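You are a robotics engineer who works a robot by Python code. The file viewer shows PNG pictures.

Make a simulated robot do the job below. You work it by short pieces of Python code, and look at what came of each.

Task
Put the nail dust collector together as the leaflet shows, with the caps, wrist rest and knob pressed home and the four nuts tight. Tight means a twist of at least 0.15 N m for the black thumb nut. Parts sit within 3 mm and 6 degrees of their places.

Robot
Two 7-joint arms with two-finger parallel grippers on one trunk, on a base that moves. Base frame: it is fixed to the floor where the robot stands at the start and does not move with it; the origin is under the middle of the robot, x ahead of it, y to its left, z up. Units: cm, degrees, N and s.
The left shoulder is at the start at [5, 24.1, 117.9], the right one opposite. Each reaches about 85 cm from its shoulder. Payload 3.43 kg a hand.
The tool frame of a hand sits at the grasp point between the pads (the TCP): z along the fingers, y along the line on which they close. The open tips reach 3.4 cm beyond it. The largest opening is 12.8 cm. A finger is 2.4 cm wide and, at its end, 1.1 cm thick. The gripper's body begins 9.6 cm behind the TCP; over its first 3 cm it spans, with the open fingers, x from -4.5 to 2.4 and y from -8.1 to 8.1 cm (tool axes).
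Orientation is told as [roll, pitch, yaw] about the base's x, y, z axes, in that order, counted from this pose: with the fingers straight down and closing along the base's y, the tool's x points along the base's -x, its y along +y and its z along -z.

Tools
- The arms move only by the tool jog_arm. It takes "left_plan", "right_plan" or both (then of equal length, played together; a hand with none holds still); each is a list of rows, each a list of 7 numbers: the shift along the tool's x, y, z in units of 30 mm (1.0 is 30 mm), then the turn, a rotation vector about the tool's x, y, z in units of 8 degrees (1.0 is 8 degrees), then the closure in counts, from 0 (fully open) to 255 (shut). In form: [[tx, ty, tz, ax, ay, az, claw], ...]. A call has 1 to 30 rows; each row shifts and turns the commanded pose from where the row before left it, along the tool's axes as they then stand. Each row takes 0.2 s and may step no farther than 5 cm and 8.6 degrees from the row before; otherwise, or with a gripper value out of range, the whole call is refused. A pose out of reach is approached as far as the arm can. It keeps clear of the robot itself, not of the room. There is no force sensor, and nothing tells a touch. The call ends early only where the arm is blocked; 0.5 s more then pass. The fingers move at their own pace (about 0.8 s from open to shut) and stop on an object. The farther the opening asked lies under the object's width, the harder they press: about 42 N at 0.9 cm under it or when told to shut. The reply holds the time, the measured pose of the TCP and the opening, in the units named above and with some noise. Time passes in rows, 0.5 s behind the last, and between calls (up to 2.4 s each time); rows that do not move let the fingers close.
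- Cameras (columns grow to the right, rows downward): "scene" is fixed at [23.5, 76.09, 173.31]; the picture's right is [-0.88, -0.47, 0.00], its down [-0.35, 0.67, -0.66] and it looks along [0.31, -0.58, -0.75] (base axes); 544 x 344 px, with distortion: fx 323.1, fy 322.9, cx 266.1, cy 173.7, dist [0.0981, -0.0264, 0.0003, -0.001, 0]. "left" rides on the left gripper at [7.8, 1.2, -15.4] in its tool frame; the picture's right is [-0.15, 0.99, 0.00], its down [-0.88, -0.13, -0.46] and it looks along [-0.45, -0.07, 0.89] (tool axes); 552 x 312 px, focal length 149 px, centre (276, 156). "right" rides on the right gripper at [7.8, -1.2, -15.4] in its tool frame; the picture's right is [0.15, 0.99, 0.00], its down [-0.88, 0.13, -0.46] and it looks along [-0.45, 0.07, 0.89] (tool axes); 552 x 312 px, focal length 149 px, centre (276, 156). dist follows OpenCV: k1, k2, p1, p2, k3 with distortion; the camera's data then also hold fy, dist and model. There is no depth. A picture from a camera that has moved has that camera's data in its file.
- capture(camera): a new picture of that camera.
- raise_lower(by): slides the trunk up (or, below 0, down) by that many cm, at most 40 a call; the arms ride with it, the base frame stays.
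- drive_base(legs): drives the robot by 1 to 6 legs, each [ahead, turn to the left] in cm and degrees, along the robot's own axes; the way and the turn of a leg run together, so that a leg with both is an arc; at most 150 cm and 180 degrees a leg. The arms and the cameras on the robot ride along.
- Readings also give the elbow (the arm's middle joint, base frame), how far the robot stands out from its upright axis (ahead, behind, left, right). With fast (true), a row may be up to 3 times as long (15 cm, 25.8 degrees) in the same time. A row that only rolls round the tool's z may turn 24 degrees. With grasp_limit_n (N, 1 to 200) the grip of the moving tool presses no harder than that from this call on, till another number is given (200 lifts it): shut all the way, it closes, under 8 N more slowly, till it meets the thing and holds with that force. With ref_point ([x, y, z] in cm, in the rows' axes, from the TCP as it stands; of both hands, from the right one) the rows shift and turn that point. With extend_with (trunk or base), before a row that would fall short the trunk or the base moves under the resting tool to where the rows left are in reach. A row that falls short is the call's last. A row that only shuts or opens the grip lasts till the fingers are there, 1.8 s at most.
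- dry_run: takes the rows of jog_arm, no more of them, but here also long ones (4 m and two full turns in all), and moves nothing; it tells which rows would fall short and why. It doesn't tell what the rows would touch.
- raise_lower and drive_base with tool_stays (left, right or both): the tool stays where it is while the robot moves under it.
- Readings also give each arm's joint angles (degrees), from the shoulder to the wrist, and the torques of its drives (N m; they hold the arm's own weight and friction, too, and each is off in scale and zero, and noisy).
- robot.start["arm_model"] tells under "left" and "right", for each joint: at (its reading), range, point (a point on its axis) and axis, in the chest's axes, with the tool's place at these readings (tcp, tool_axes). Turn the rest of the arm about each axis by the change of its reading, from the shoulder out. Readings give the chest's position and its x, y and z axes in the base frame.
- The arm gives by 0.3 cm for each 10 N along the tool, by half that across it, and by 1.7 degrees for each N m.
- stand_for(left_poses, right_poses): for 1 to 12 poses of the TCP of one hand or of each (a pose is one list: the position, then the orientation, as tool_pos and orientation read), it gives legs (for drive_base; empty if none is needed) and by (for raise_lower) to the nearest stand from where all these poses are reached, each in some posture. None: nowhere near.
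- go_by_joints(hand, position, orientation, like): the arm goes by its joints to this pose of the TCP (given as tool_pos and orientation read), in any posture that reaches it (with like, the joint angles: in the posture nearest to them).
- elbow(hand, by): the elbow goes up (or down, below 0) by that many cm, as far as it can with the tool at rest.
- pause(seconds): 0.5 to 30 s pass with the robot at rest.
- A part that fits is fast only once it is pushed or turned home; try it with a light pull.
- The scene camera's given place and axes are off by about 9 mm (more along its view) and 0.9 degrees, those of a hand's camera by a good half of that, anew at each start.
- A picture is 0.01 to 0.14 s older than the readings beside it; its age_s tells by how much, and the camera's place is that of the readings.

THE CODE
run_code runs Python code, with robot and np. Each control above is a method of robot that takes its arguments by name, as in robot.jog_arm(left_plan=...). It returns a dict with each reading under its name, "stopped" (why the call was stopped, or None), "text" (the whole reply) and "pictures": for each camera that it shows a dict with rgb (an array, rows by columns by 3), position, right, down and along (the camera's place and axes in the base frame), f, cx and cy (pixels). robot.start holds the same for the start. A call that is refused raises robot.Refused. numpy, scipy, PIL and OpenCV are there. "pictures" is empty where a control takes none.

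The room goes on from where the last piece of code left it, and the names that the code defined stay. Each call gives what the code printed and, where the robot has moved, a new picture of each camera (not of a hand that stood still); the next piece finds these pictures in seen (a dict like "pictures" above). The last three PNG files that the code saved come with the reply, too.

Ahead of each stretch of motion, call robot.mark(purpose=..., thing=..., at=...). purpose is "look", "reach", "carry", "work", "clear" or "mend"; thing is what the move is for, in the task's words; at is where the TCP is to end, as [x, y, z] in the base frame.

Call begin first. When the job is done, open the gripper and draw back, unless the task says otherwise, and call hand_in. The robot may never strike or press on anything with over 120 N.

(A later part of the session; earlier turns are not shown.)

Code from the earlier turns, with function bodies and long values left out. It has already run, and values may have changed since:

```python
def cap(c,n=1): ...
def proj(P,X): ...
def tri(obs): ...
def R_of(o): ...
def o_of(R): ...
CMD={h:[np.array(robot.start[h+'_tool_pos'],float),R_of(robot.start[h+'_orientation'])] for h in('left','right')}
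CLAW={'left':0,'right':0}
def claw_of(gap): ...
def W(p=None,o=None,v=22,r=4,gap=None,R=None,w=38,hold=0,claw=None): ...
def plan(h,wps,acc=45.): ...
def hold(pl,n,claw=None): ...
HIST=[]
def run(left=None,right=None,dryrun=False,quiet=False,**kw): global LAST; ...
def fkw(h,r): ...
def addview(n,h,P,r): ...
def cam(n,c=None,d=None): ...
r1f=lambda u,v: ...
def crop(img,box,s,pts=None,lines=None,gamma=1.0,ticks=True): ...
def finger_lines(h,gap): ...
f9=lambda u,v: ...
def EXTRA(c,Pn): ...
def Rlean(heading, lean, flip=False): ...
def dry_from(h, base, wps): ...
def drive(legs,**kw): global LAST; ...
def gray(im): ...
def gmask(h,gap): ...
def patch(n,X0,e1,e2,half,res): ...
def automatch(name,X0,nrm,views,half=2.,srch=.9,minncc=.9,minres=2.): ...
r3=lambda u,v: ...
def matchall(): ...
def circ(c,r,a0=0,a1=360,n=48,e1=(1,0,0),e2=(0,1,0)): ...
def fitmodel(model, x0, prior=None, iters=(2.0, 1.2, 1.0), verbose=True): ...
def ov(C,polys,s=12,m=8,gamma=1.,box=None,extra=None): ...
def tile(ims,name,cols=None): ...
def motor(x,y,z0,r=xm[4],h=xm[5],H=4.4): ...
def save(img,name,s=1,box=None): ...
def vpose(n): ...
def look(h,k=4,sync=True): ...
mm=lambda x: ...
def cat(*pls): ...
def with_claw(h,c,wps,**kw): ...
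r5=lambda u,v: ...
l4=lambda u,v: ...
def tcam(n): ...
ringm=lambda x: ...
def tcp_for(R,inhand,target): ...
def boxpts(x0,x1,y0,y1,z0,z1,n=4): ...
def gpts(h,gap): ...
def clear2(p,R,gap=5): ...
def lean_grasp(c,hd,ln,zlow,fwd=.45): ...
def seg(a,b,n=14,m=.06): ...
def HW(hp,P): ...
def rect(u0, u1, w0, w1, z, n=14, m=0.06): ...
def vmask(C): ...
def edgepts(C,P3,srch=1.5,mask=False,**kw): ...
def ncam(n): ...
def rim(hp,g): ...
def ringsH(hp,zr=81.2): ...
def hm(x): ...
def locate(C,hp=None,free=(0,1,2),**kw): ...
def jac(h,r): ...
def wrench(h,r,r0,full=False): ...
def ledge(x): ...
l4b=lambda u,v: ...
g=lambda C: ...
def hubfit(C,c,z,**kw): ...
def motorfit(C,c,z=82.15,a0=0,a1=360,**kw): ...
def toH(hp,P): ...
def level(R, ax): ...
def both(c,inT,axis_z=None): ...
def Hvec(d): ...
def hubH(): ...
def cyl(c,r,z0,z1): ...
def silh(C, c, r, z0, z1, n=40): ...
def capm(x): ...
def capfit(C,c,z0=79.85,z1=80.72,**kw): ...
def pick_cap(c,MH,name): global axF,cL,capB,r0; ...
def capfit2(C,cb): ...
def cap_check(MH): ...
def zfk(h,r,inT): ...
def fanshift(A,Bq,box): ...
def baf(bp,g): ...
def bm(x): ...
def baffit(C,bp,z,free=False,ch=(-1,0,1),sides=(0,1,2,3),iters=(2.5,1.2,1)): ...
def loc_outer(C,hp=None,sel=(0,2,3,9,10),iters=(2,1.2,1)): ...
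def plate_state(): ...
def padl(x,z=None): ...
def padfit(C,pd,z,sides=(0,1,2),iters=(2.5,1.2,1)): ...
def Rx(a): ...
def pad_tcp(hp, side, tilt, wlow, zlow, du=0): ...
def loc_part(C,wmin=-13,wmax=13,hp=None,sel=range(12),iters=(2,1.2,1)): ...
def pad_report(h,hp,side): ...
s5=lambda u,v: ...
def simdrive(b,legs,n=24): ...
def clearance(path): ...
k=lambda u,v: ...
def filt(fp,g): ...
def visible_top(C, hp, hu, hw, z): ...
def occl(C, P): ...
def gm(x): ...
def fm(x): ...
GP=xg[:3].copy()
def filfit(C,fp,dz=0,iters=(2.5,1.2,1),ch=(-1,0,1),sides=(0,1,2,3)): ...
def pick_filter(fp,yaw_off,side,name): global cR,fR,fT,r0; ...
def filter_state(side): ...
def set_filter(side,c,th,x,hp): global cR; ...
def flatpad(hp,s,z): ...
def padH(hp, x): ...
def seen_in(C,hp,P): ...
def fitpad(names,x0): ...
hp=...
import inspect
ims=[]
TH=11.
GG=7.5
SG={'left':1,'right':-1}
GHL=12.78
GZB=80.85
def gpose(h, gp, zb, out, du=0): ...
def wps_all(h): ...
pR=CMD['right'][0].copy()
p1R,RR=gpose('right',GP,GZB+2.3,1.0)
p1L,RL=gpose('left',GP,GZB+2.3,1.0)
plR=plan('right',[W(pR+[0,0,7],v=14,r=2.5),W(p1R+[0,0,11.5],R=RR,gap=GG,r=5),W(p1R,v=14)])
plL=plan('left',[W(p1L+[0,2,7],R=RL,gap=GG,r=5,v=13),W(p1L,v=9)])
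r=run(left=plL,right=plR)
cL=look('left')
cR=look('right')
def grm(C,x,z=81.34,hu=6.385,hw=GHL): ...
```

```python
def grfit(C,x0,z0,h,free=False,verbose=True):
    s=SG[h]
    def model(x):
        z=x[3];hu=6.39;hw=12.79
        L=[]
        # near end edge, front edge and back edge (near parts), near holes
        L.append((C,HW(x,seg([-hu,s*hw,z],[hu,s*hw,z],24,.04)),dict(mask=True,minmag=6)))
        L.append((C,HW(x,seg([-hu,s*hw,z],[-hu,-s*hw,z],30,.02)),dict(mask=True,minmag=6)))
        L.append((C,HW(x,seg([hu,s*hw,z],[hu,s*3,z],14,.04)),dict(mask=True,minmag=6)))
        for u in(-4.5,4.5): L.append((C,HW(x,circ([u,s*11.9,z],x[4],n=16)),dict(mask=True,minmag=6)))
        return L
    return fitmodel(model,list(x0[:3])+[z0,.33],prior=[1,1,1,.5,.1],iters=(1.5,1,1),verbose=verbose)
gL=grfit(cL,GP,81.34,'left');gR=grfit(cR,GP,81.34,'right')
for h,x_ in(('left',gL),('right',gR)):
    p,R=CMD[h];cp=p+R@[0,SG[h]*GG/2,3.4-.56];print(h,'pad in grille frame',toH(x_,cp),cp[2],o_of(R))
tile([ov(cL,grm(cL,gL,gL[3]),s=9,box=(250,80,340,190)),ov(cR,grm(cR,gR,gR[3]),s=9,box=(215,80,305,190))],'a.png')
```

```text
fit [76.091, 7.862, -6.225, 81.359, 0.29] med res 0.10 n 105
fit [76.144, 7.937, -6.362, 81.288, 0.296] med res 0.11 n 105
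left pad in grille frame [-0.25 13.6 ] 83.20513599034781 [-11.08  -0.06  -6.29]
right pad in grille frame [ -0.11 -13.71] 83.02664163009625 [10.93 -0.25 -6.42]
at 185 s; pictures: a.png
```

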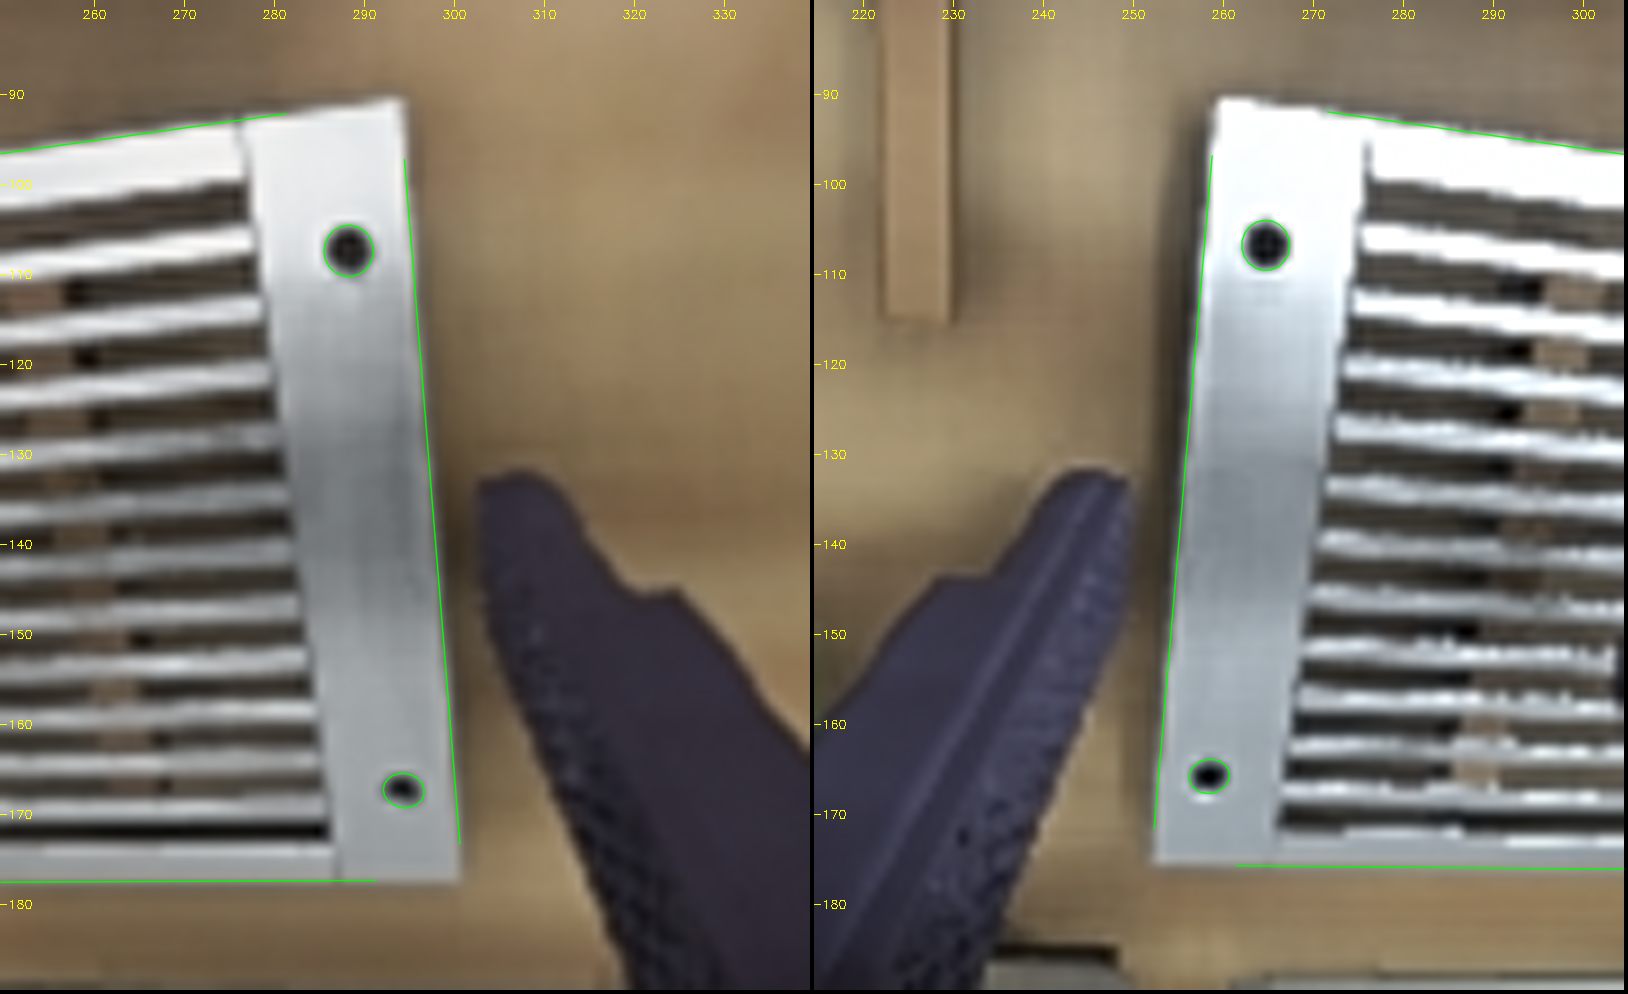

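```python
for i,(cm,r_,hs) in enumerate(HIST):
    for h in hs:
        try:
            pf,Rf=fkw(h,r_);d=pf-cm[h][0]
            print(i,h[0],r_['time'] if 'time' in r_ else '',np.round(cm[h][0],2),np.round(d,2),'<<<' if abs(d[2])>.35 else '')
        except Exception as e: print(i,e)
```

```text
0 l  [ 73.  13. 109.] [-0.15  0.02 -0.07] 
0 r  [ 67. -25. 106.] [ 0.14 -0.19  0.07] 
1 l  [ 90.   15.  102.4] [-0.01  0.15  0.07] 
1 r  [ 85.3 -36.   92. ] [ 0.39 -0.15  0.32] 
2 l  [54.66 32.78 93.  ] [ 0.03  0.08 -0.08] 
2 r  [ 85.28 -36.14  84.  ] [ 0.03 -0.03 -0.08] 
3 r  [ 85.3  -36.18  83.96] [ 0.02  0.01 -0.03] 
4 r  [53.29  4.82 95.5 ] [-0.24  0.07  0.2 ] 
5 r  [53.06  4.84 86.47] [ 0.13 -0.09 -0.05] 
6 r  [53.05  4.76 84.86] [-0.01 -0.02  0.04] 
7 r  [53.05  4.76 84.86] [-0.04 -0.01  0.1 ] 
8 r  [ 95.37 -15.71  89.93] [-0.1   0.21  0.15] 
9 r  [ 98.49 -13.67  83.99] [ 0.03  0.37 -0.09] 
10 r  [ 98.54 -13.74  83.99] [ 0.07 -0.06  0.09] 
11 r  [54.14 12.1  94.37] [-0.03 -0.35  0.  ] 
12 r  [54.17 14.62 86.32] [-0.11  0.11  0.05] 
13 r  [54.07 14.64 84.87] [ 0.01 -0.07  0.11] 
14 l  [54.28 32.94 84.47] [-0.06  0.04  0.02] 
14 r  [ 65. -11.  99.] [-0.13 -0.01  0.2 ] 
15 l  [54.19 33.01 84.51] [ 0.03 -0.03 -0.02] 
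16 l  [53.11  4.88 96.5 ] [ 0.2   0.27 -0.32] 
17 l  [52.96  4.98 90.26] [-0.17 -0.17 -0.06] 
18 l  [52.94  5.15 89.94] [-0.03  0.22  0.08] 
19 l  [52.9   5.2  89.23] [-0.06  0.04  0.11] 
20 l  [52.91  5.17 87.04] [-0.01 -0.23  0.16] 
21 l  [52.91  4.98 87.15] [-0.08  0.06 -0.03] 
22 l  [58.97 50.9  89.  ] [ 0.14  0.25 -0.17] 
23 l  [58.83 51.   84.47] [ 0.22 -0.13  0.17] 
24 l  [58.92 50.89 84.59] [ 0.09  0.01 -0.01] 
25 l  [54.36 15.74 90.59] [0.07 0.2  0.11] 
26 l  [54.35 15.71 89.97] [ 0.13 -0.03  0.03] 
27 l  [54.3  15.69 89.24] [ 0.08  0.03 -0.06] 
28 l  [54.33 15.71 87.12] [-0.02 -0.03 -0.  ] 
29 l  [54.27 15.68 87.12] [ 0.   -0.01 -0.05] 
30 l  [61.26 27.59 86.  ] [-0.14 -0.03 -0.04] 
31 l  [61.22 27.6  83.37] [ 0.22  0.1  -0.07] 
32 l  [61.23 27.61 83.37] [ 0.09  0.02 -0.04] 
33 l  [53.06  4.91 91.8 ] [-0.05  0.   -0.03] 
34 l  [53.08  4.9  88.92] [-0.02 -0.07  0.02] 
35 l  [53.07  4.87 88.02] [0.01 0.02 0.11] 
36 l  [53.07  4.87 87.57] [-0.05 -0.01  0.45] <<<
37 l  [53.07  4.87 87.02] [-0.01 -0.01  1.01] <<<
38 l  [53.07  4.87 88.42] [0.02 0.02 0.05] 
39 l  [53.07  4.87 87.89] [-0.01 -0.03  0.15] 
40 l  [53.07  4.87 87.89] [ 0.02 -0.03  0.06] 
41 l  [68.1 26.3 86. ] [ 0.13 -0.   -0.04] 
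42 l  [67.98 26.26 83.45] [-0.17  0.19 -0.12] 
43 l  [68.04 26.3  83.36] [ 0.03  0.01 -0.07] 
44 l  [54.37 15.77 89.14] [ 0.1   0.18 -0.12] 
45 l  [54.36 15.76 88.73] [-0.02  0.03  0.19] 
46 l  [54.25 15.69 87.99] [ 0.17 -0.1   0.09] 
47 l  [54.25 15.69 86.99] [0.22 0.01 1.09] <<<
48 l  [54.25 15.69 88.34] [-0.02 -0.06  0.03] 
49 l  [54.25 15.69 87.93] [ 0.06 -0.04  0.14] 
50 l  [54.25 15.69 87.93] [-0.   -0.05  0.14] 
51 l  [81.35 33.69 88.  ] [0.08 0.12 0.03] 
52 l  [81.25 33.62 84.1 ] [ 0.03  0.01 -0.19] 
53 l  [81.28 33.7  83.95] [-0.15  0.09  0.02] 
54 l  [53.63 10.39 93.44] [-0.12  0.18  0.09] 
55 l  [53.59 10.36 92.42] [-0.09 -0.01 -0.12] 
56 l  [53.52 10.32 89.77] [ 0.04 -0.01 -0.  ] 
57 l  [53.52 10.32 89.52] [-0.05 -0.01  0.24] 
58 l  [ 57.  33. 100.] [0.03 0.19 0.  ] 
58 r  [66.52 -7.17 85.9 ] [ 0.22  0.18 -0.17] 
59 r  [66.52 -7.25 84.35] [-0.04  0.13  0.03] 
60 r  [66.49 -7.15 84.35] [-0.04 -0.06  0.04] 
61 r  [53.28  6.79 95.27] [ 0.17 -0.04 -0.1 ] 
62 r  [53.23  6.38 93.85] [ 0.05 -0.05  0.13] 
63 r  [53.22  6.28 92.25] [-0.1   0.08  0.09] 
64 r  [53.13  6.28 92.3 ] [-0.05  0.07  0.  ] 
65 r  [ 64. -20. 101.] [-0.03 -0.06  0.36] <<<
66 l  [ 81.4  -86.62  86.35] [-0.01 -0.27 -0.05] 
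67 l  [ 81.52 -86.73  84.33] [0.05 0.14 0.01] 
68 l  [ 81.56 -86.67  84.35] [-0.   -0.02  0.01] 
69 l  [ 41.54 -90.31  99.5 ] [-0.2   0.    0.01] 
70 l  [54.09 14.05 95.28] [-0.02  0.07 -0.08] 
71 l  [54.16 14.41 92.86] [-0.18  0.16  0.09] 
72 l  [54.08 14.41 92.26] [0.02 0.05 0.12] 
73 l  [54.12 14.45 92.31] [0.1  0.03 0.06] 
74 l  [70. 37. 99.] [ 0.16 -0.09  0.03] 
74 r  [ 74.43 -30.94  86.5 ] [ 0.01  0.1  -0.04] 
75 r  [ 74.37 -30.93  84.2 ] [ 0.03 -0.15  0.01] 
76 r  [ 74.43 -30.99  84.2 ] [-0.06 -0.07 -0.06] 
77 r  [54.45 16.22 93.46] [ 0.01  0.12 -0.03] 
78 r  [54.47 16.29 92.49] [-0.05 -0.02 -0.07] 
79 r  [54.47 16.29 91.89] [-0.18 -0.01 -0.04] 
80 r  [54.47 16.29 90.49] [-0.1 -0.1  0.4] <<<
81 r  [54.47 16.29 90.84] [-0.13 -0.17 -0.01] 
82 r  [ 53.49 -22.79  86.5 ] [-0.12 -0.11  0.08] 
83 r  [ 53.61 -22.68  84.2 ] [0.14 0.11 0.09] 
84 r  [ 53.58 -22.64  84.2 ] [ 0.   -0.01  0.07] 
85 r  [53.02  4.57 93.52] [-0.    0.05 -0.02] 
86 r  [53.06  4.5  92.55] [-0.13 -0.09 -0.12] 
87 r  [53.06  4.5  91.95] [-0.13 -0.08 -0.15] 
88 r  [53.06  4.5  90.85] [ 0.   -0.12  0.08] 
89 r  [53.06  4.5  91.2 ] [-0.06 -0.06 -0.14] 
90 l  [77.2  18.46 86.65] [-0.28 -0.18  0.1 ] 
90 r  [74.86 -2.69 86.65] [-0.09  0.09 -0.12]
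at 185 s; pictures: none, as the robot has not moved
```

```python
GX={'left':gL,'right':gR}
robot.mark(purpose='reach',thing='grille',at=gpose('right',gR,GZB,0)[0].tolist())
pl={}
for h in SG:
    zb=GZB+(GX[h][3]-81.33)*.5+.03
    p,R=gpose(h,GX[h],zb,.45);pl[h]=plan(h,[W(p,R=R,v=4)])
r0=run(**pl)
for h in SG:
    cp=zfk(h,r0,np.array([0,SG[h]*GG/2,3.4-.56]));print(h,toH(GX[h],cp),cp[2])
pl={}
for h in SG:
    zb=GZB+(GX[h][3]-81.33)*.5+.03
    p,R=gpose(h,GX[h],zb,-.45);pl[h]=plan(h,[W(p,R=R,v=1.2)])
r=run(**pl)
for h in SG:
    cp=zfk(h,r,np.array([0,SG[h]*GG/2,3.4-.56]));print(h,toH(GX[h],cp),cp[2],'F',wrench(h,r,r0))
cL=look('left',sync=False);cR=look('right',sync=False)
gL2=grfit(cL,gL,gL[3],'left');gR2=grfit(cR,gR,gR[3],'right')
tile([ov(cL,grm(cL,gL2,gL2[3]),s=6,box=(200,60,350,190)),ov(cR,grm(cR,gR2,gR2[3]),s=6,box=(205,60,355,190))],'a.png')
```

```text
left t 185.7 cmd [77.18 17.89 84.4 ] [-11.    0.   -6.2] | meas-cmd [0.08 0.19 0.02] [-11.1, -0.1, -6.3] | fk-cmd [0.05 0.1  0.13] [-11.1  -0.2  -6.3] gap 7.48
   q [79.8, 38.0, -91.8, 72.8, 93.6, -73.1, 36.2] tq [15.76, 0.73, 6.15, 0.94, 0.16, 0.14, 0.04] elbow [55.16, 42.0, 112.83] chest [18.76, 5.51, 117.72]
right t 185.7 cmd [75.03 -2.09 84.36] [11.   0.  -6.4] | meas-cmd [ 0.14 -0.19  0.07] [11.3, 0.0, -6.4] | fk-cmd [ 0.01 -0.23  0.1 ] [11.3  0.1 -6.4] gap 7.49
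   q [79.9, 3.3, -92.0, 50.2, -87.8, 73.8, -137.0] tq [16.07, -0.86, 4.92, 0.81, 0.04, -0.12, 0.12] elbow [49.99, -23.57, 111.89] chest [18.76, 5.51, 117.72]
left [ 0.05 13.33] 81.01752985761529
right [  0.03 -13.44] 80.93974926908776
left t 186.8 cmd [77.09 17.   84.4 ] [-11.    0.   -6.2] | meas-cmd [0.17 0.29 0.05] [-10.8, -0.1, -6.2] | fk-cmd [0.11 0.33 0.24] [-10.8  -0.1  -6.2] gap 7.53
   q [79.9, 37.1, -91.7, 72.7, 93.2, -73.4, 37.2] tq [16.18, -1.56, 6.51, 1.35, 0.84, 0.55, -0.03] elbow [55.59, 41.58, 112.83] chest [18.76, 5.51, 117.72]
right t 186.8 cmd [75.13 -1.2  84.36] [11.   0.  -6.4] | meas-cmd [-0.02 -0.56  0.12] [10.9, 0.1, -6.5] | fk-cmd [ 0.04 -0.64  0.13] [10.9  0.1 -6.5] gap 7.55
   q [80.0, 2.0, -92.1, 48.8, -87.9, 74.1, -136.9] tq [17.17, -2.9, 6.07, 1.33, 0.68, -0.56, 0.15] elbow [50.32, -23.04, 112.29] chest [18.76, 5.51, 117.72]
left [ 0.08 12.68] 81.14216852806804 F [ 0.52  3.2  -0.36]
right [  0.09 -12.97] 80.99447210222492 F [ 0.07 -2.82 -2.35]
view L57
view R59
fit [76.066, 7.772, -5.975, 81.42, 0.302] med res 0.10 n 97
fit [76.09, 7.826, -6.099, 81.28, 0.299] med res 0.11 n 97
at 187 s; pictures: scene, right, left, a.png
```

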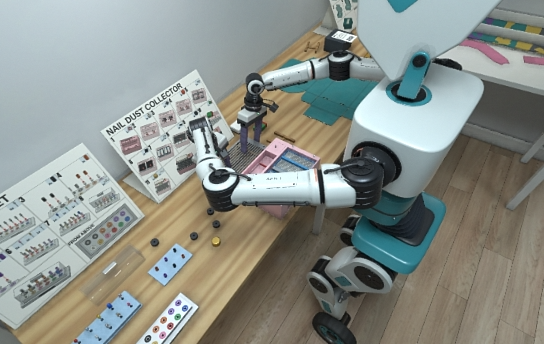

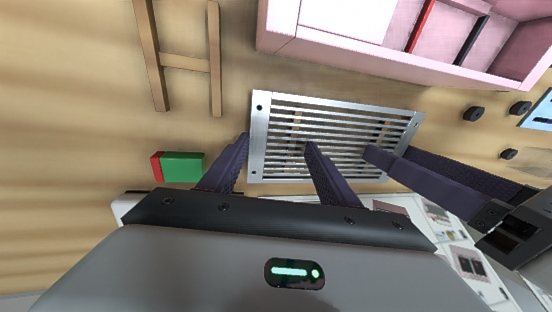

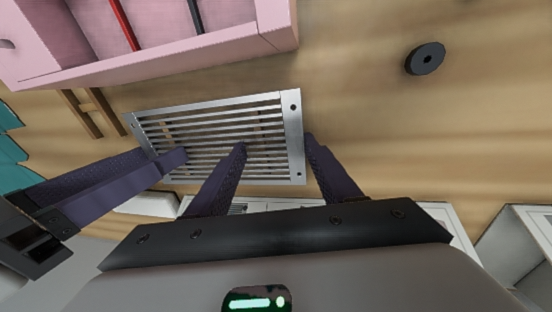

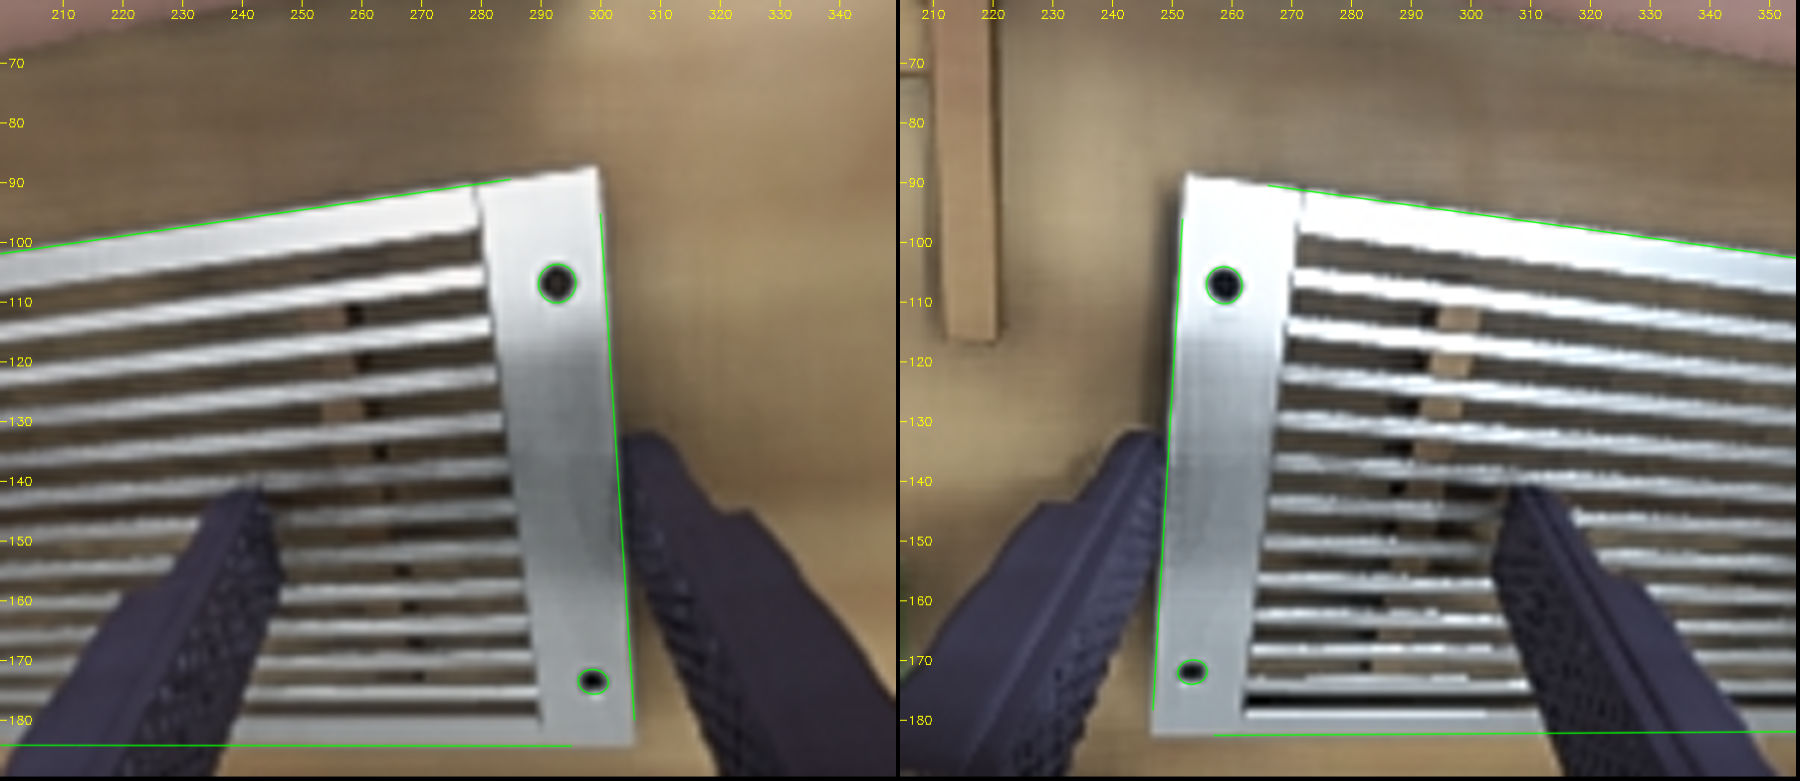

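```python
q_=robot.capture(camera='scene');print(q_['text'][:1500]);print(q_.keys())
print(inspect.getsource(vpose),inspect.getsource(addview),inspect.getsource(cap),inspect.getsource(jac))
```

```text
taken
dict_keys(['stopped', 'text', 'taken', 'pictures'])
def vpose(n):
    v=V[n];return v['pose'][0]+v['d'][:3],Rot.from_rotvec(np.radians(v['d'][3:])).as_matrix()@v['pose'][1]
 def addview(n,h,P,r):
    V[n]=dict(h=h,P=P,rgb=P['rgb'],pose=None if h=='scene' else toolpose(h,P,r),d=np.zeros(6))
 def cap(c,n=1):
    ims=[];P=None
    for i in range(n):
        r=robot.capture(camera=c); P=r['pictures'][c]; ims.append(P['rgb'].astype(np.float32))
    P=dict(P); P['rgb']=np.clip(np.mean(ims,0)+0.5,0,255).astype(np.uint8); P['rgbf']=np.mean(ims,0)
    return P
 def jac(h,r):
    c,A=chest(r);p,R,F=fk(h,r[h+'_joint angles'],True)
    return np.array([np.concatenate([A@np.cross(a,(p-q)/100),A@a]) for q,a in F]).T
at 187 s; pictures: none, as the robot has not moved
```

```python
for h,n,gx in(('left','L57',gL2),('right','R59',gR2)):
    p,R=vpose(n);print(h,p-CMD[h][0],o_of(R),o_of(CMD[h][1]))
    cp=p+R@[0,SG[h]*7.54/2,3.4-.56];print('  pad in grille frame',toH(gx,cp),cp[2],'top',gx[3])
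    print('  wrench',wrench(h,r,r0,full=True))
```

```text
left [0.1  0.34 0.13] [-10.82  -0.07  -6.18] [-11.     0.    -6.22]
  pad in grille frame [ 0.13 12.8 ] 81.02618337750275 top 81.41983266739868
  wrench [-4.48  4.63  0.52 -0.27 -1.22  0.31]
right [ 0.04 -0.56  0.13] [10.9   0.13 -6.52] [11.    0.   -6.36]
  pad in grille frame [  0.06 -12.8 ] 80.98942213126325 top 81.28016375806425
  wrench [-4.39 -4.3  -1.59  0.29 -1.06 -0.17]
at 187 s; pictures: none, as the robot has not moved
```

```python
wv=lambda gp:np.array([-np.sin(np.radians(gp[2])),np.cos(np.radians(gp[2])),0])
uv_=lambda gp:np.array([np.cos(np.radians(gp[2])),np.sin(np.radians(gp[2])),0])
pl={h:plan(h,[W(CMD[h][0]-SG[h]*.42*wv(GP)+[0,0,-.17]-uv_(GP)*.05,v=1.2)]) for h in SG}
r=run(**pl)
for h in SG:
    cp=zfk(h,r,np.array([0,SG[h]*GG/2,3.4-.56]));print(h,toH(GX[h],cp),cp[2],'F',wrench(h,r,r0))
cL=look('left',sync=False);cR=look('right',sync=False)
gL2=grfit(cL,gL,gL[3],'left');gR2=grfit(cR,gR,gR[3],'right')
for h,C,gx in(('left',cL,gL2),('right',cR,gR2)):
    p,R=vpose(C['name']);cp=p+R@[0,SG[h]*r[h+'_finger_gap']/2,3.4-.56];print(h,p-CMD[h][0],o_of(R),'pad in grille frame',toH(gx,cp),cp[2],'top',gx[3])
```

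```text
left t 187.7 cmd [76.99 16.59 84.23] [-11.    0.   -6.2] | meas-cmd [0.17 0.75 0.22] [-10.2, -0.2, -6.0] | fk-cmd [0.17 0.63 0.29] [-10.2  -0.2  -6.1] gap 7.56
   q [79.9, 36.7, -91.9, 72.7, 92.6, -73.5, 37.8] tq [14.38, -4.13, 6.83, 3.4, 2.01, 1.27, 0.05] elbow [55.32, 41.35, 112.98] chest [18.72, 5.5, 117.73]
right t 187.7 cmd [75.12 -0.77 84.19] [11.   0.  -6.4] | meas-cmd [ 0.06 -0.93  0.15] [10.2, 0.0, -6.4] | fk-cmd [ 0.06 -0.94  0.21] [10.3  0.1 -6.6] gap 7.58
   q [80.0, 1.2, -92.3, 47.9, -88.2, 74.4, -136.8] tq [15.31, -6.46, 6.94, 2.57, 1.81, -1.69, 0.16] elbow [50.22, -22.39, 111.97] chest [18.72, 5.5, 117.73]
left [ 0.06 12.6 ] 81.06208253628789 F [2.01 9.21 2.49]
right [  0.09 -12.88] 80.94355228122613 F [-1.15 -9.9   1.13]
view L58
view R60
fit [76.003, 7.798, -6.023, 81.413, 0.306] med res 0.11 n 97
fit [76.113, 7.834, -6.001, 81.215, 0.309] med res 0.10 n 97
left [0.12 0.7  0.27] [-10.16  -0.19  -6.05] pad in grille frame [ 0.12 12.78] 81.03608797348254 top 81.41253186537867
right [ 0.08 -0.9   0.2 ] [10.22  0.04 -6.5 ] pad in grille frame [  0.06 -12.78] 80.92041003494819 top 81.21513905982955
at 188 s; pictures: scene
```

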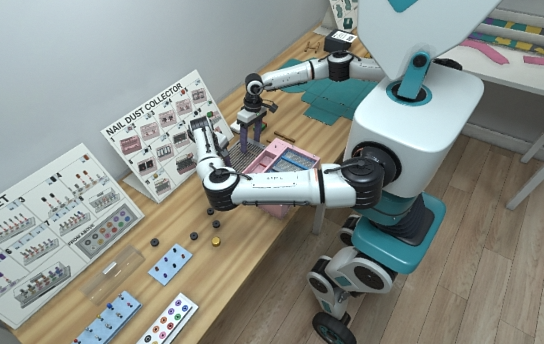

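```python
robot.mark(purpose='carry',thing='grille',at=gpose('right',hp,89,0)[0].tolist())
def inhand(C,gx,h):
    p,R=vpose(C['name']);return [R.T@(np.array(HW(gx,[u,SG[h]*11.9,gx[3]]))-p) for u in(-4.5,4.5)]
IH0={'left':inhand(cL,gL2,'left'),'right':inhand(cR,gR2,'right')}
rq=r
r=run(**{h:plan(h,[W(CMD[h][0]+[0,0,2.],v=3)],acc=15) for h in SG})
for h in SG: print(h,'F',wrench(h,r,r0))
cL=look('left',sync=False);cR=look('right',sync=False)
gL3=grfit(cL,gL2,gL2[3]+1.9,'left');gR3=grfit(cR,gR2,gR2[3]+1.9,'right')
for h,C,gx in(('left',cL,gL3),('right',cR,gR3)):
    print(h,np.array(inhand(C,gx,h))-IH0[h])
tile([ov(cL,grm(cL,gL3,gL3[3]),s=6,box=(200,60,350,190)),ov(cR,grm(cR,gR3,gR3[3]),s=6,box=(205,60,355,190))],'a.png')
```

```text
left t 189.1 cmd [76.99 16.59 86.23] [-11.    0.   -6.2] | meas-cmd [ 0.1   0.85 -0.07] [-10.1, 0.0, -6.1] | fk-cmd [0.1  0.65 0.  ] [-10.2  -0.1  -6.1] gap 7.59
   q [82.4, 37.3, -92.9, 73.9, 94.3, -74.6, 38.4] tq [16.27, -4.18, 8.47, 2.98, 2.11, 1.57, -0.07] elbow [55.72, 41.61, 114.07] chest [18.76, 5.51, 117.73]
right t 189.1 cmd [75.12 -0.77 86.19] [11.   0.  -6.4] | meas-cmd [ 0.15 -0.69 -0.  ] [10.3, 0.1, -6.5] | fk-cmd [ 0.15 -0.88  0.01] [10.3  0.  -6.6] gap 7.58
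   q [81.7, 1.7, -91.7, 49.2, -87.6, 75.9, -136.0] tq [17.0, -5.27, 7.87, 2.79, 1.78, -1.7, 0.19] elbow [50.44, -22.62, 113.16] chest [18.76, 5.51, 117.73]
left F [ 1.25  9.66 -1.01]
right F [-0.99 -9.03 -2.37]
view L59
view R61
fit [76.054, 7.829, -5.714, 83.065, 0.316] med res 0.10 n 96
fit [76.1, 7.982, -5.705, 83.086, 0.335] med res 0.10 n 96
left [[ 0.   -0.01  0.03]
 [ 0.    0.03 -0.  ]]
right [[ 0.02 -0.03 -0.06]
 [ 0.02  0.03 -0.05]]
at 189 s; pictures: scene, right, left, a.png
```

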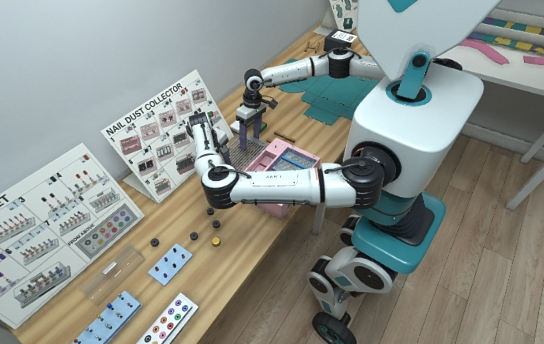

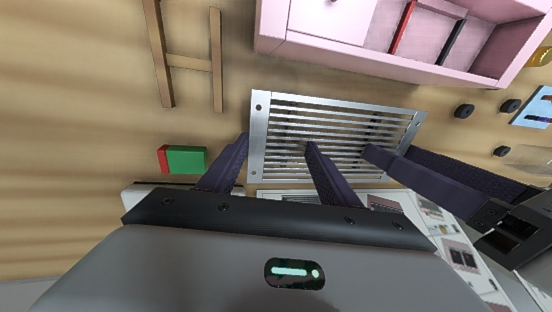

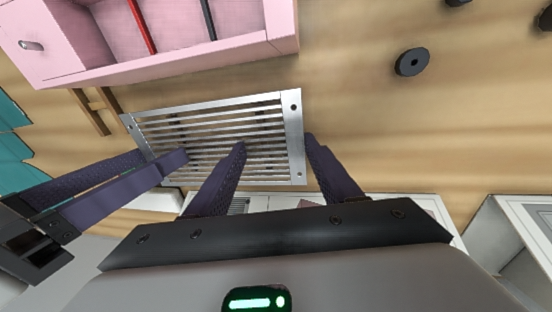

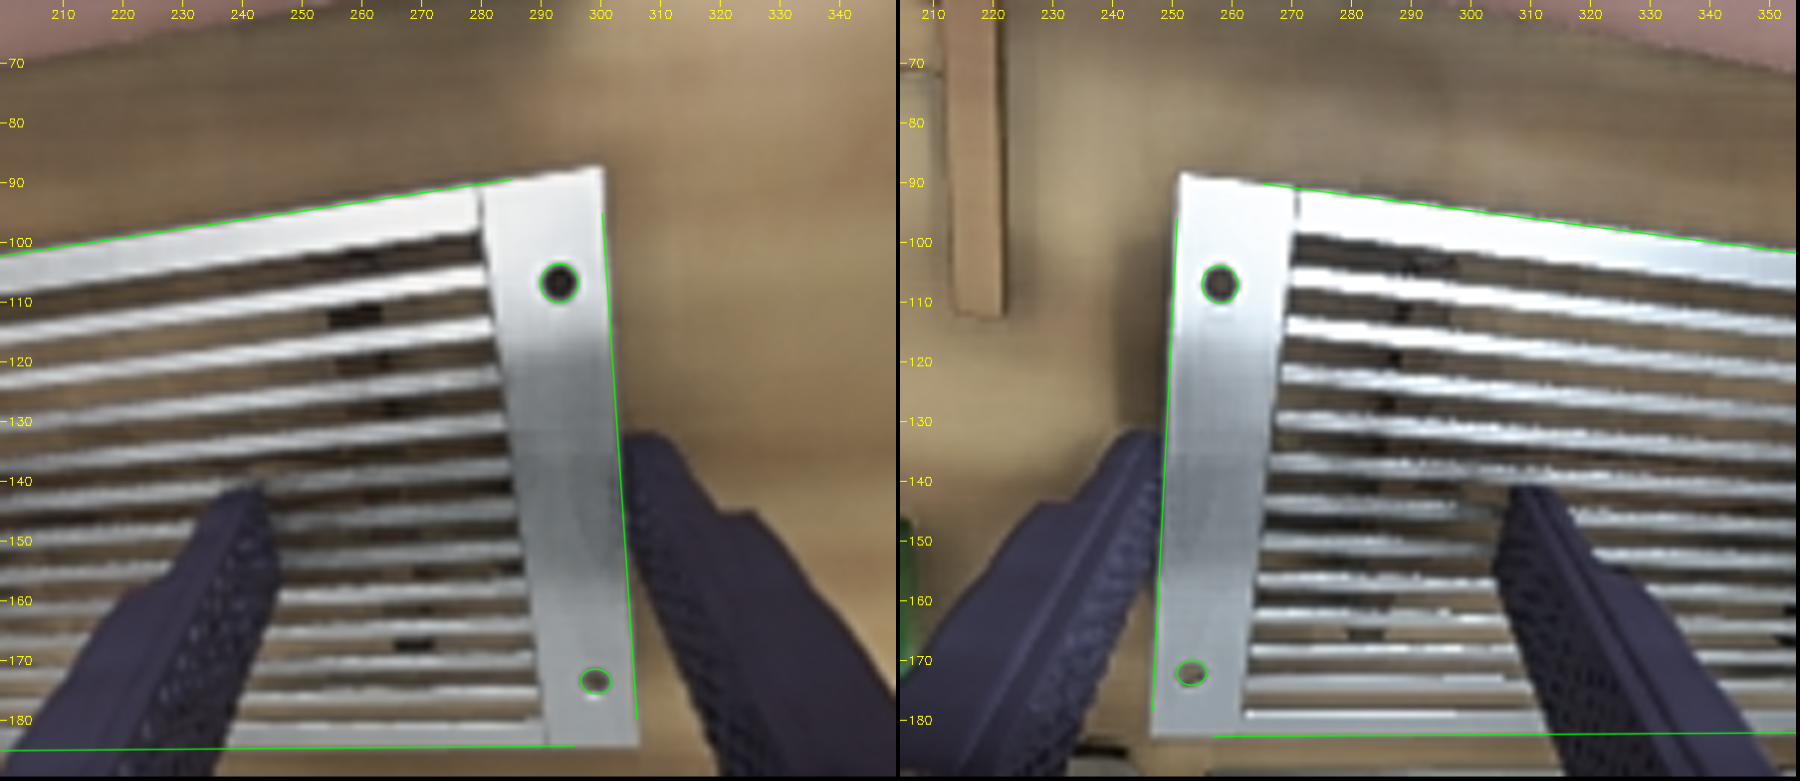

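```python
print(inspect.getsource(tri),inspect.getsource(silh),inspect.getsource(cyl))
ims=[]
def cylov(C,c,z0,z1,r,s=14,m=10):
    return ov(C,[circ([c[0],c[1],z0],r,n=16),circ([c[0],c[1],z1],r,n=16)],s=s,m=m)
for n in ['R58','L56','L59','L2']:
    C=cam(n);ims.append(cylov(C,[62.55,1.08],88.52,90.3,.3))
for n,(u,w) in [('R57',(-4.5,-11.9)),('R57',(4.5,-11.9)),('R57',(-4.5,11.9)),('R52',(-4.5,11.9))]:
    C=cam(n);ims.append(cylov(C,HW(hp,[u,w,0]),88.52,90.3,.25))
tile(ims,'a.png',4)
```

```text
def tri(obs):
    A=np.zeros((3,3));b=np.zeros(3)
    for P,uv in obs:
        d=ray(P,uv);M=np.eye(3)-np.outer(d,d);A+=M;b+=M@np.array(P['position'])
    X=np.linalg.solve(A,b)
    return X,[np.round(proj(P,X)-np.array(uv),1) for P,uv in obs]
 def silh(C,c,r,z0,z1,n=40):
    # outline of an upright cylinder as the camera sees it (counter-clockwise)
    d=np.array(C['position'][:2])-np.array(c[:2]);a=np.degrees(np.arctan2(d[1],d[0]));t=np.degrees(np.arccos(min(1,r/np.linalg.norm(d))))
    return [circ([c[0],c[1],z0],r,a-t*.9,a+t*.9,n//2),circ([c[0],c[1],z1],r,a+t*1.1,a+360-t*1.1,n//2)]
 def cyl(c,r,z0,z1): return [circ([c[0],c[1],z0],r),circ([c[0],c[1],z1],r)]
at 189 s; pictures: a.png
```

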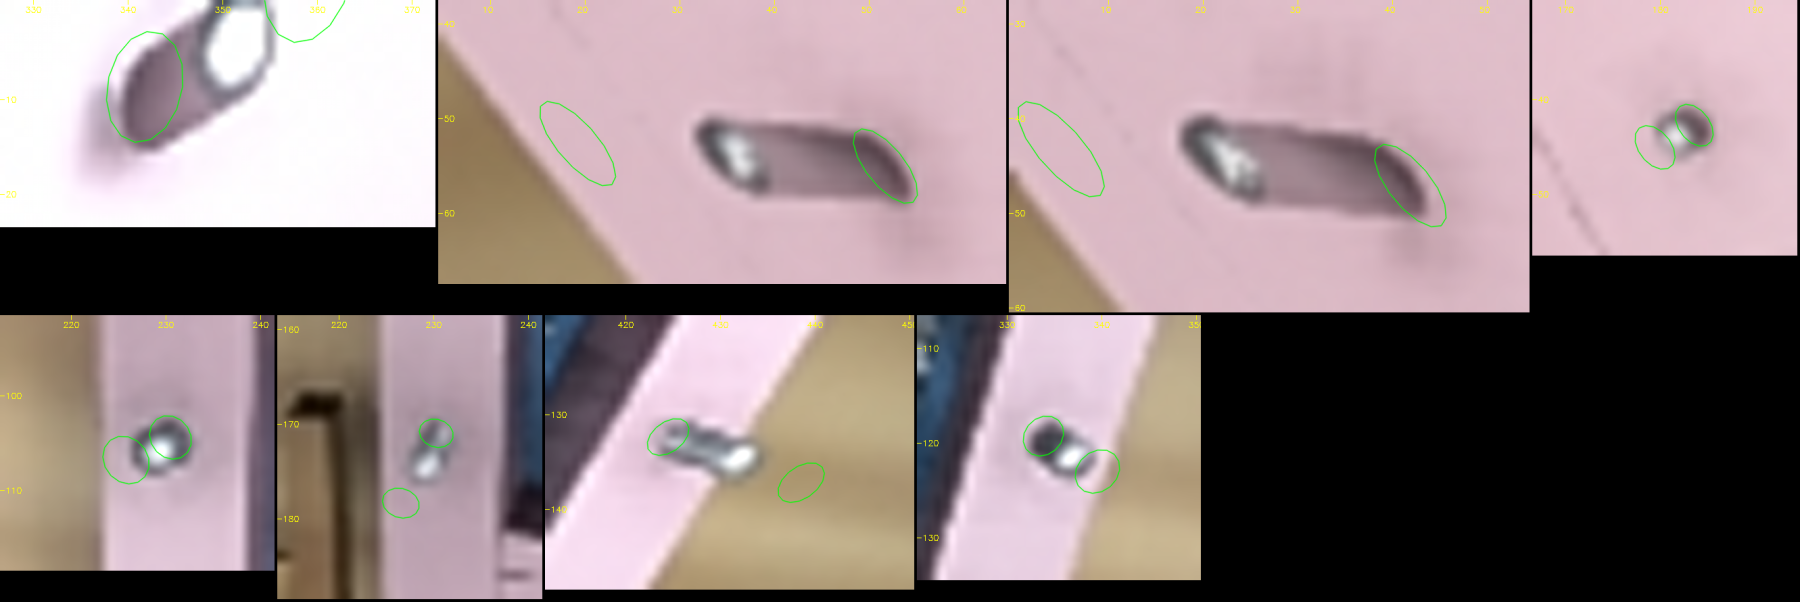

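```python
gcur=(gL3+gR3)/2;GT=.42
pl={}
D={h:HW(hp,[3.0,SG[h]*12.8,90.35])-HW(gcur,[0,SG[h]*12.8,gcur[3]-GT]) for h in SG}
print(D)
Dm=(D['left']+D['right'])/2
# one common path, so that both hands keep step
base=plan('right',[W(CMD['right'][0]+[0,0,Dm[2]+.9],v=8,r=2.5),W(CMD['right'][0]+Dm+[0,0,.9]+uv_(hp)*3,v=9,r=2),W(CMD['right'][0]+Dm,v=6)],acc=14)
off=[p-CMD['right'][0] for p,_ in base[0]];n=len(off)
for h in SG:
    pl[h]=([(CMD[h][0]+o+(D[h]-Dm)*(i+1)/n,CMD[h][1]) for i,o in enumerate(off)],[CLAW[h]]*n)
print(n)
d=run(**pl,dryrun=True)
if 'every row' in d['text']:
    r=run(**pl)
    for h in SG: print(h,'F',wrench(h,r,r0),'gap',r[h+'_finger_gap'])
    cL=look('left',sync=False);cR=look('right',sync=False)
    g0=np.array(list(HW(hp,[3,0,0])[:2])+[hp[2]])
    def guess(C,h,IH):
        p,R=vpose(C['name']);a,b=[p+R@i for i in IH[h]];t=np.degrees(np.arctan2(*(b-a)[1::-1]));m=(a+b)/2
        return np.array(list(m[:2]-wv([0,0,t])[:2]*SG[h]*11.9)+[t]),m[2]
    IH1={'left':inhand(cam('L59')|{'name':'L59'},gL3,'left'),'right':inhand(cam('R61')|{'name':'R61'},gR3,'right')}
    gL4=grfit(cL,*guess(cL,'left',IH1),'left');gR4=grfit(cR,*guess(cR,'right',IH1),'right')
    for h,C,gx in(('left',cL,gL4),('right',cR,gR4)): print(h,np.array(inhand(C,gx,h))-IH0[h],toH(hp,gx))
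    st=lambda x_:[circ(HW(x_,[u,w,z]),.25,n=16) for u in(-4.5,) for w in(-11.9,11.9) for z in(88.52,89.5)]
    tile([ov(cL,grm(cL,gL4,gL4[3]),s=6,box=(200,50,350,200),extra=st(hp)),ov(cR,grm(cR,gR4,gR4[3]),s=6,box=(205,50,355,200),extra=st(hp))],'a.png')
```

```text
{'left': array([-19.24,   2.09,   7.69]), 'right': array([-19.54,   2.13,   7.69])}
20
20 rows; every row is in reach
left t 193.6 cmd [57.76 18.68 93.92] [-11.    0.   -6.2] | meas-cmd [ 0.1   0.62 -0.15] [-10.0, 0.1, -6.4] | fk-cmd [ 0.15  0.6  -0.13] [-10.   -0.1  -6.3] gap 7.59
   q [88.6, 61.0, -90.4, 126.2, 92.2, -79.8, 67.7] tq [9.74, -3.08, 7.59, 1.58, 1.27, 3.13, 0.05] elbow [48.48, 51.65, 117.78] chest [18.81, 5.56, 117.99]
right t 193.6 cmd [55.58  1.35 93.89] [11.   0.  -6.4] | meas-cmd [ 0.03 -0.77 -0.07] [10.0, 0.0, -6.5] | fk-cmd [ 0.06 -0.89 -0.11] [10.  -0.1 -6.6] gap 7.66
   q [90.0, 20.7, -91.8, 109.5, -90.0, 78.3, -93.8] tq [12.16, -4.1, 10.03, 0.39, 0.41, -3.02, 0.01] elbow [47.67, -32.69, 118.04] chest [18.81, 5.56, 117.99]
left F [ 0.67 15.83 12.12] gap 7.59
right F [ -1.13 -13.66   2.29] gap 7.66
view L60
view R62
fit [56.633, 9.839, -6.931, 90.682, 0.321] med res 0.18 n 95
fit [56.625, 9.958, -6.714, 90.786, 0.327] med res 0.10 n 96
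left [[-0.02  0.08  0.03]
 [-0.02 -0.03  0.01]] [ 2.97 -0.18]
right [[ 0.01  0.04 -0.14]
 [ 0.01 -0.06 -0.15]] [ 2.95 -0.06]
at 194 s; pictures: scene, right, left, a.png
```

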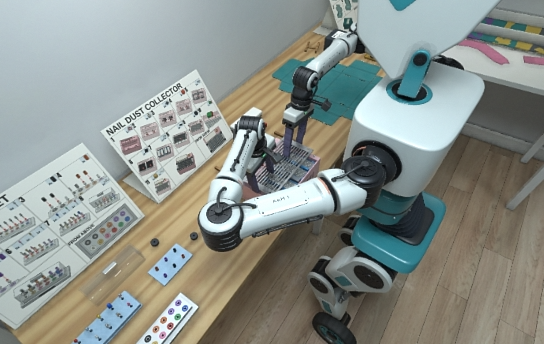

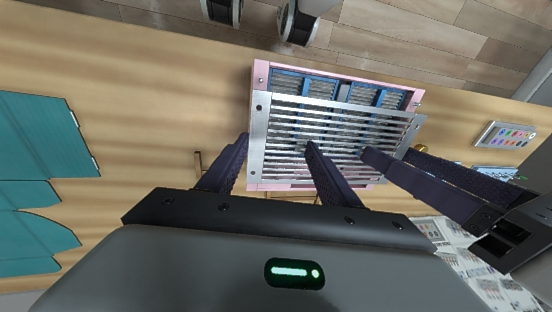

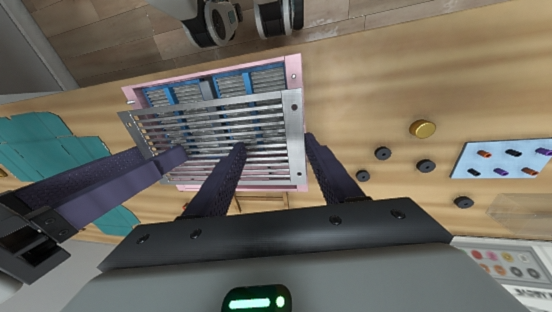

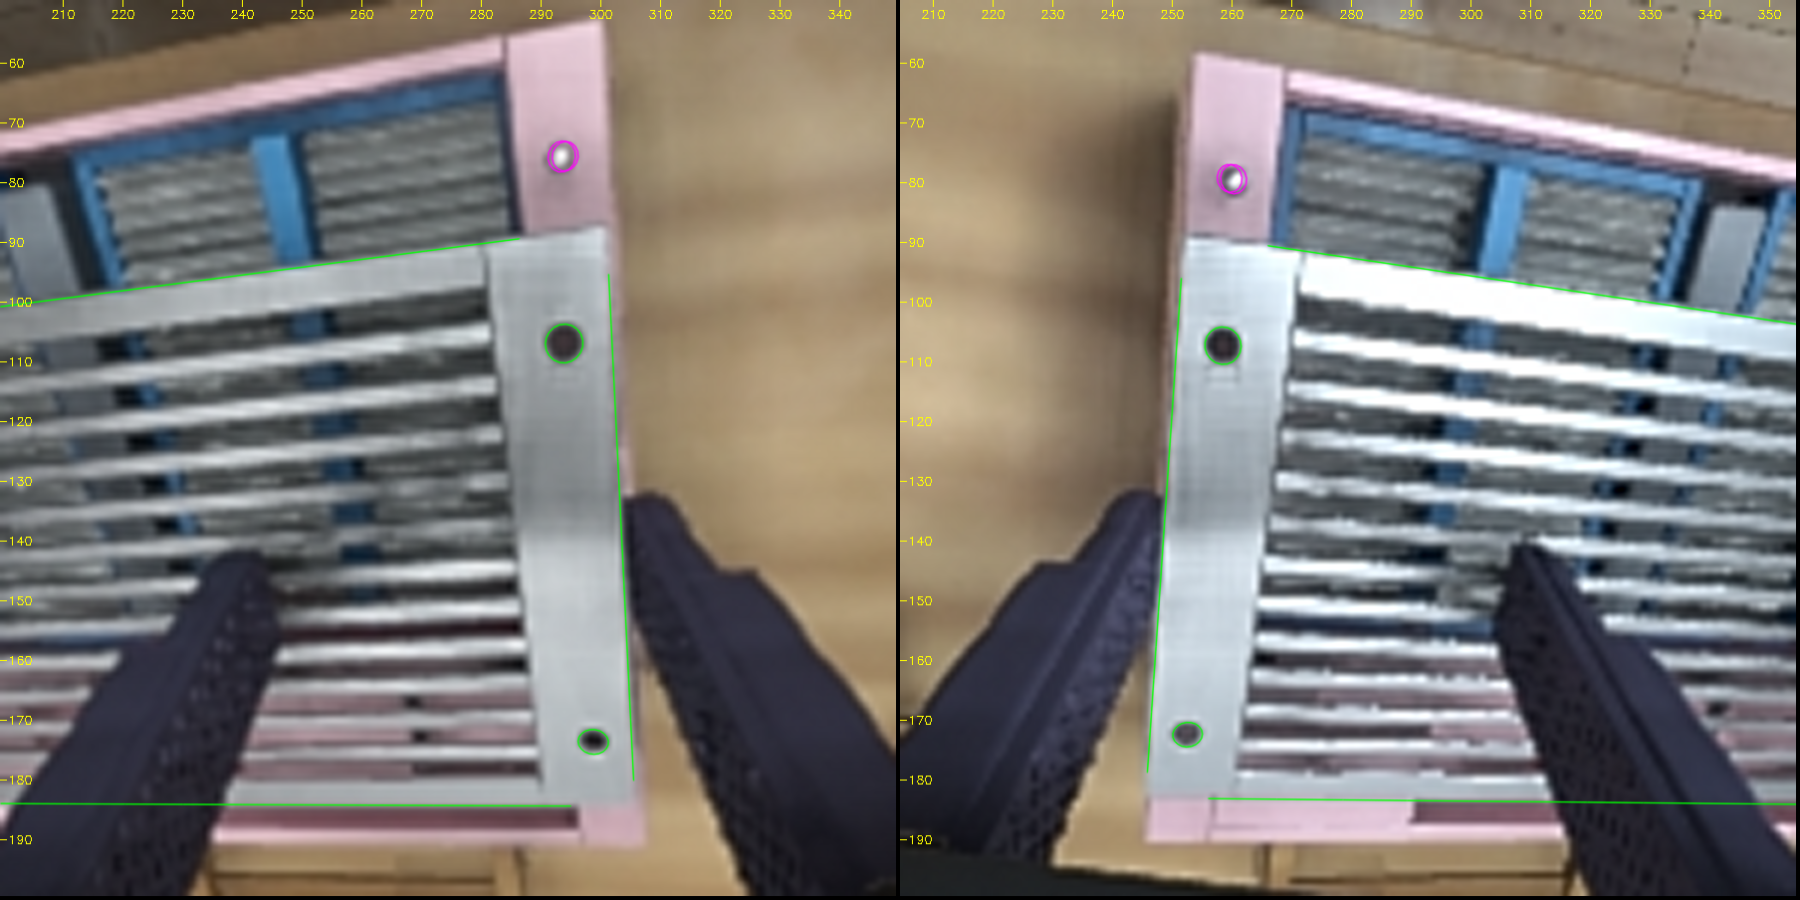

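```python
RZ=88.52
def hfit(C,h,x0,umax=-3.9,umin_back=10.6,verbose=True):
    s=SG[h]
    def model(x):
        z=RZ;o=dict(mask=True,minmag=5)
        L=[(C,HW(x,seg([-6.57,s*12.82,z],[-6.57,-s*4,z],30,.02)),o),(C,HW(x,seg([12.6,s*12.82,z],[12.6,s*3,z],16,.03)),o),
           (C,HW(x,seg([umin_back,s*12.82,z],[12.6,s*12.82,z],8,.15)),o)]
        if umax>-6: L.append((C,HW(x,seg([-6.57,s*12.82,z],[umax,s*12.82,z],14,.1)),o))
        return L
    return fitmodel(model,x0,prior=[1,1,.5],iters=(1.5,1,1),verbose=verbose),model
out=[]
for h,C,gx in(('left',cL,gL4),('right',cR,gR4)):
    hx,mod=hfit(C,h,hp);s=SG[h]
    print(h,'cam in housing frame',toH(hx,C['position']),C['position'][2])
    sp=HW(hx,[-4.5,s*11.9,89.4])
    st_=fitmodel(lambda x:[(C,circ([x[0],x[1],89.3],x[2],n=20),dict(pol=-1,minmag=3))],[sp[0],sp[1],.27],iters=(1.,.8),prior=[.3,.3,.1])
    print('  stud in housing frame',toH(hx,st_))
    for u in(-4.5,4.5): print('  hole in housing frame',toH(hx,HW(gx,[u,s*11.9,0])),'dz',gx[3])
    out.append(ov(C,[circ([st_[0],st_[1],89.3],st_[2],n=20)],s=24,m=10,extra=[m[1] for m in mod(hx)]))
    out.append(crop(C['rgb'],tuple(int(v) for v in np.r_[proj(C,sp)-12,proj(C,sp)+13]),24))
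tile(out,'a.png',2)
```

```text
fit [53.67, 10.261, -6.482] med res 0.10 n 71
left cam in housing frame [-4.43 13.21] 107.94562227302343
fit [50.571, 22.628, 0.297] med res 0.09 n 23
  stud in housing frame [-4.47 11.94]
  hole in housing frame [-1.41 11.85] dz 90.68159779175978
  hole in housing frame [ 7.58 11.78] dz 90.68159779175978
fit [53.713, 10.46, -6.191] med res 0.10 n 71
right cam in housing frame [ -4.61 -13.57] 108.68027198904088
fit [47.952, -0.927, 0.292] med res 0.07 n 23
  stud in housing frame [ -4.5  -11.94]
  hole in housing frame [ -1.66 -12.04] dz 90.78630261448733
  hole in housing frame [  7.34 -12.13] dz 90.78630261448733
at 194 s; pictures: a.png
```

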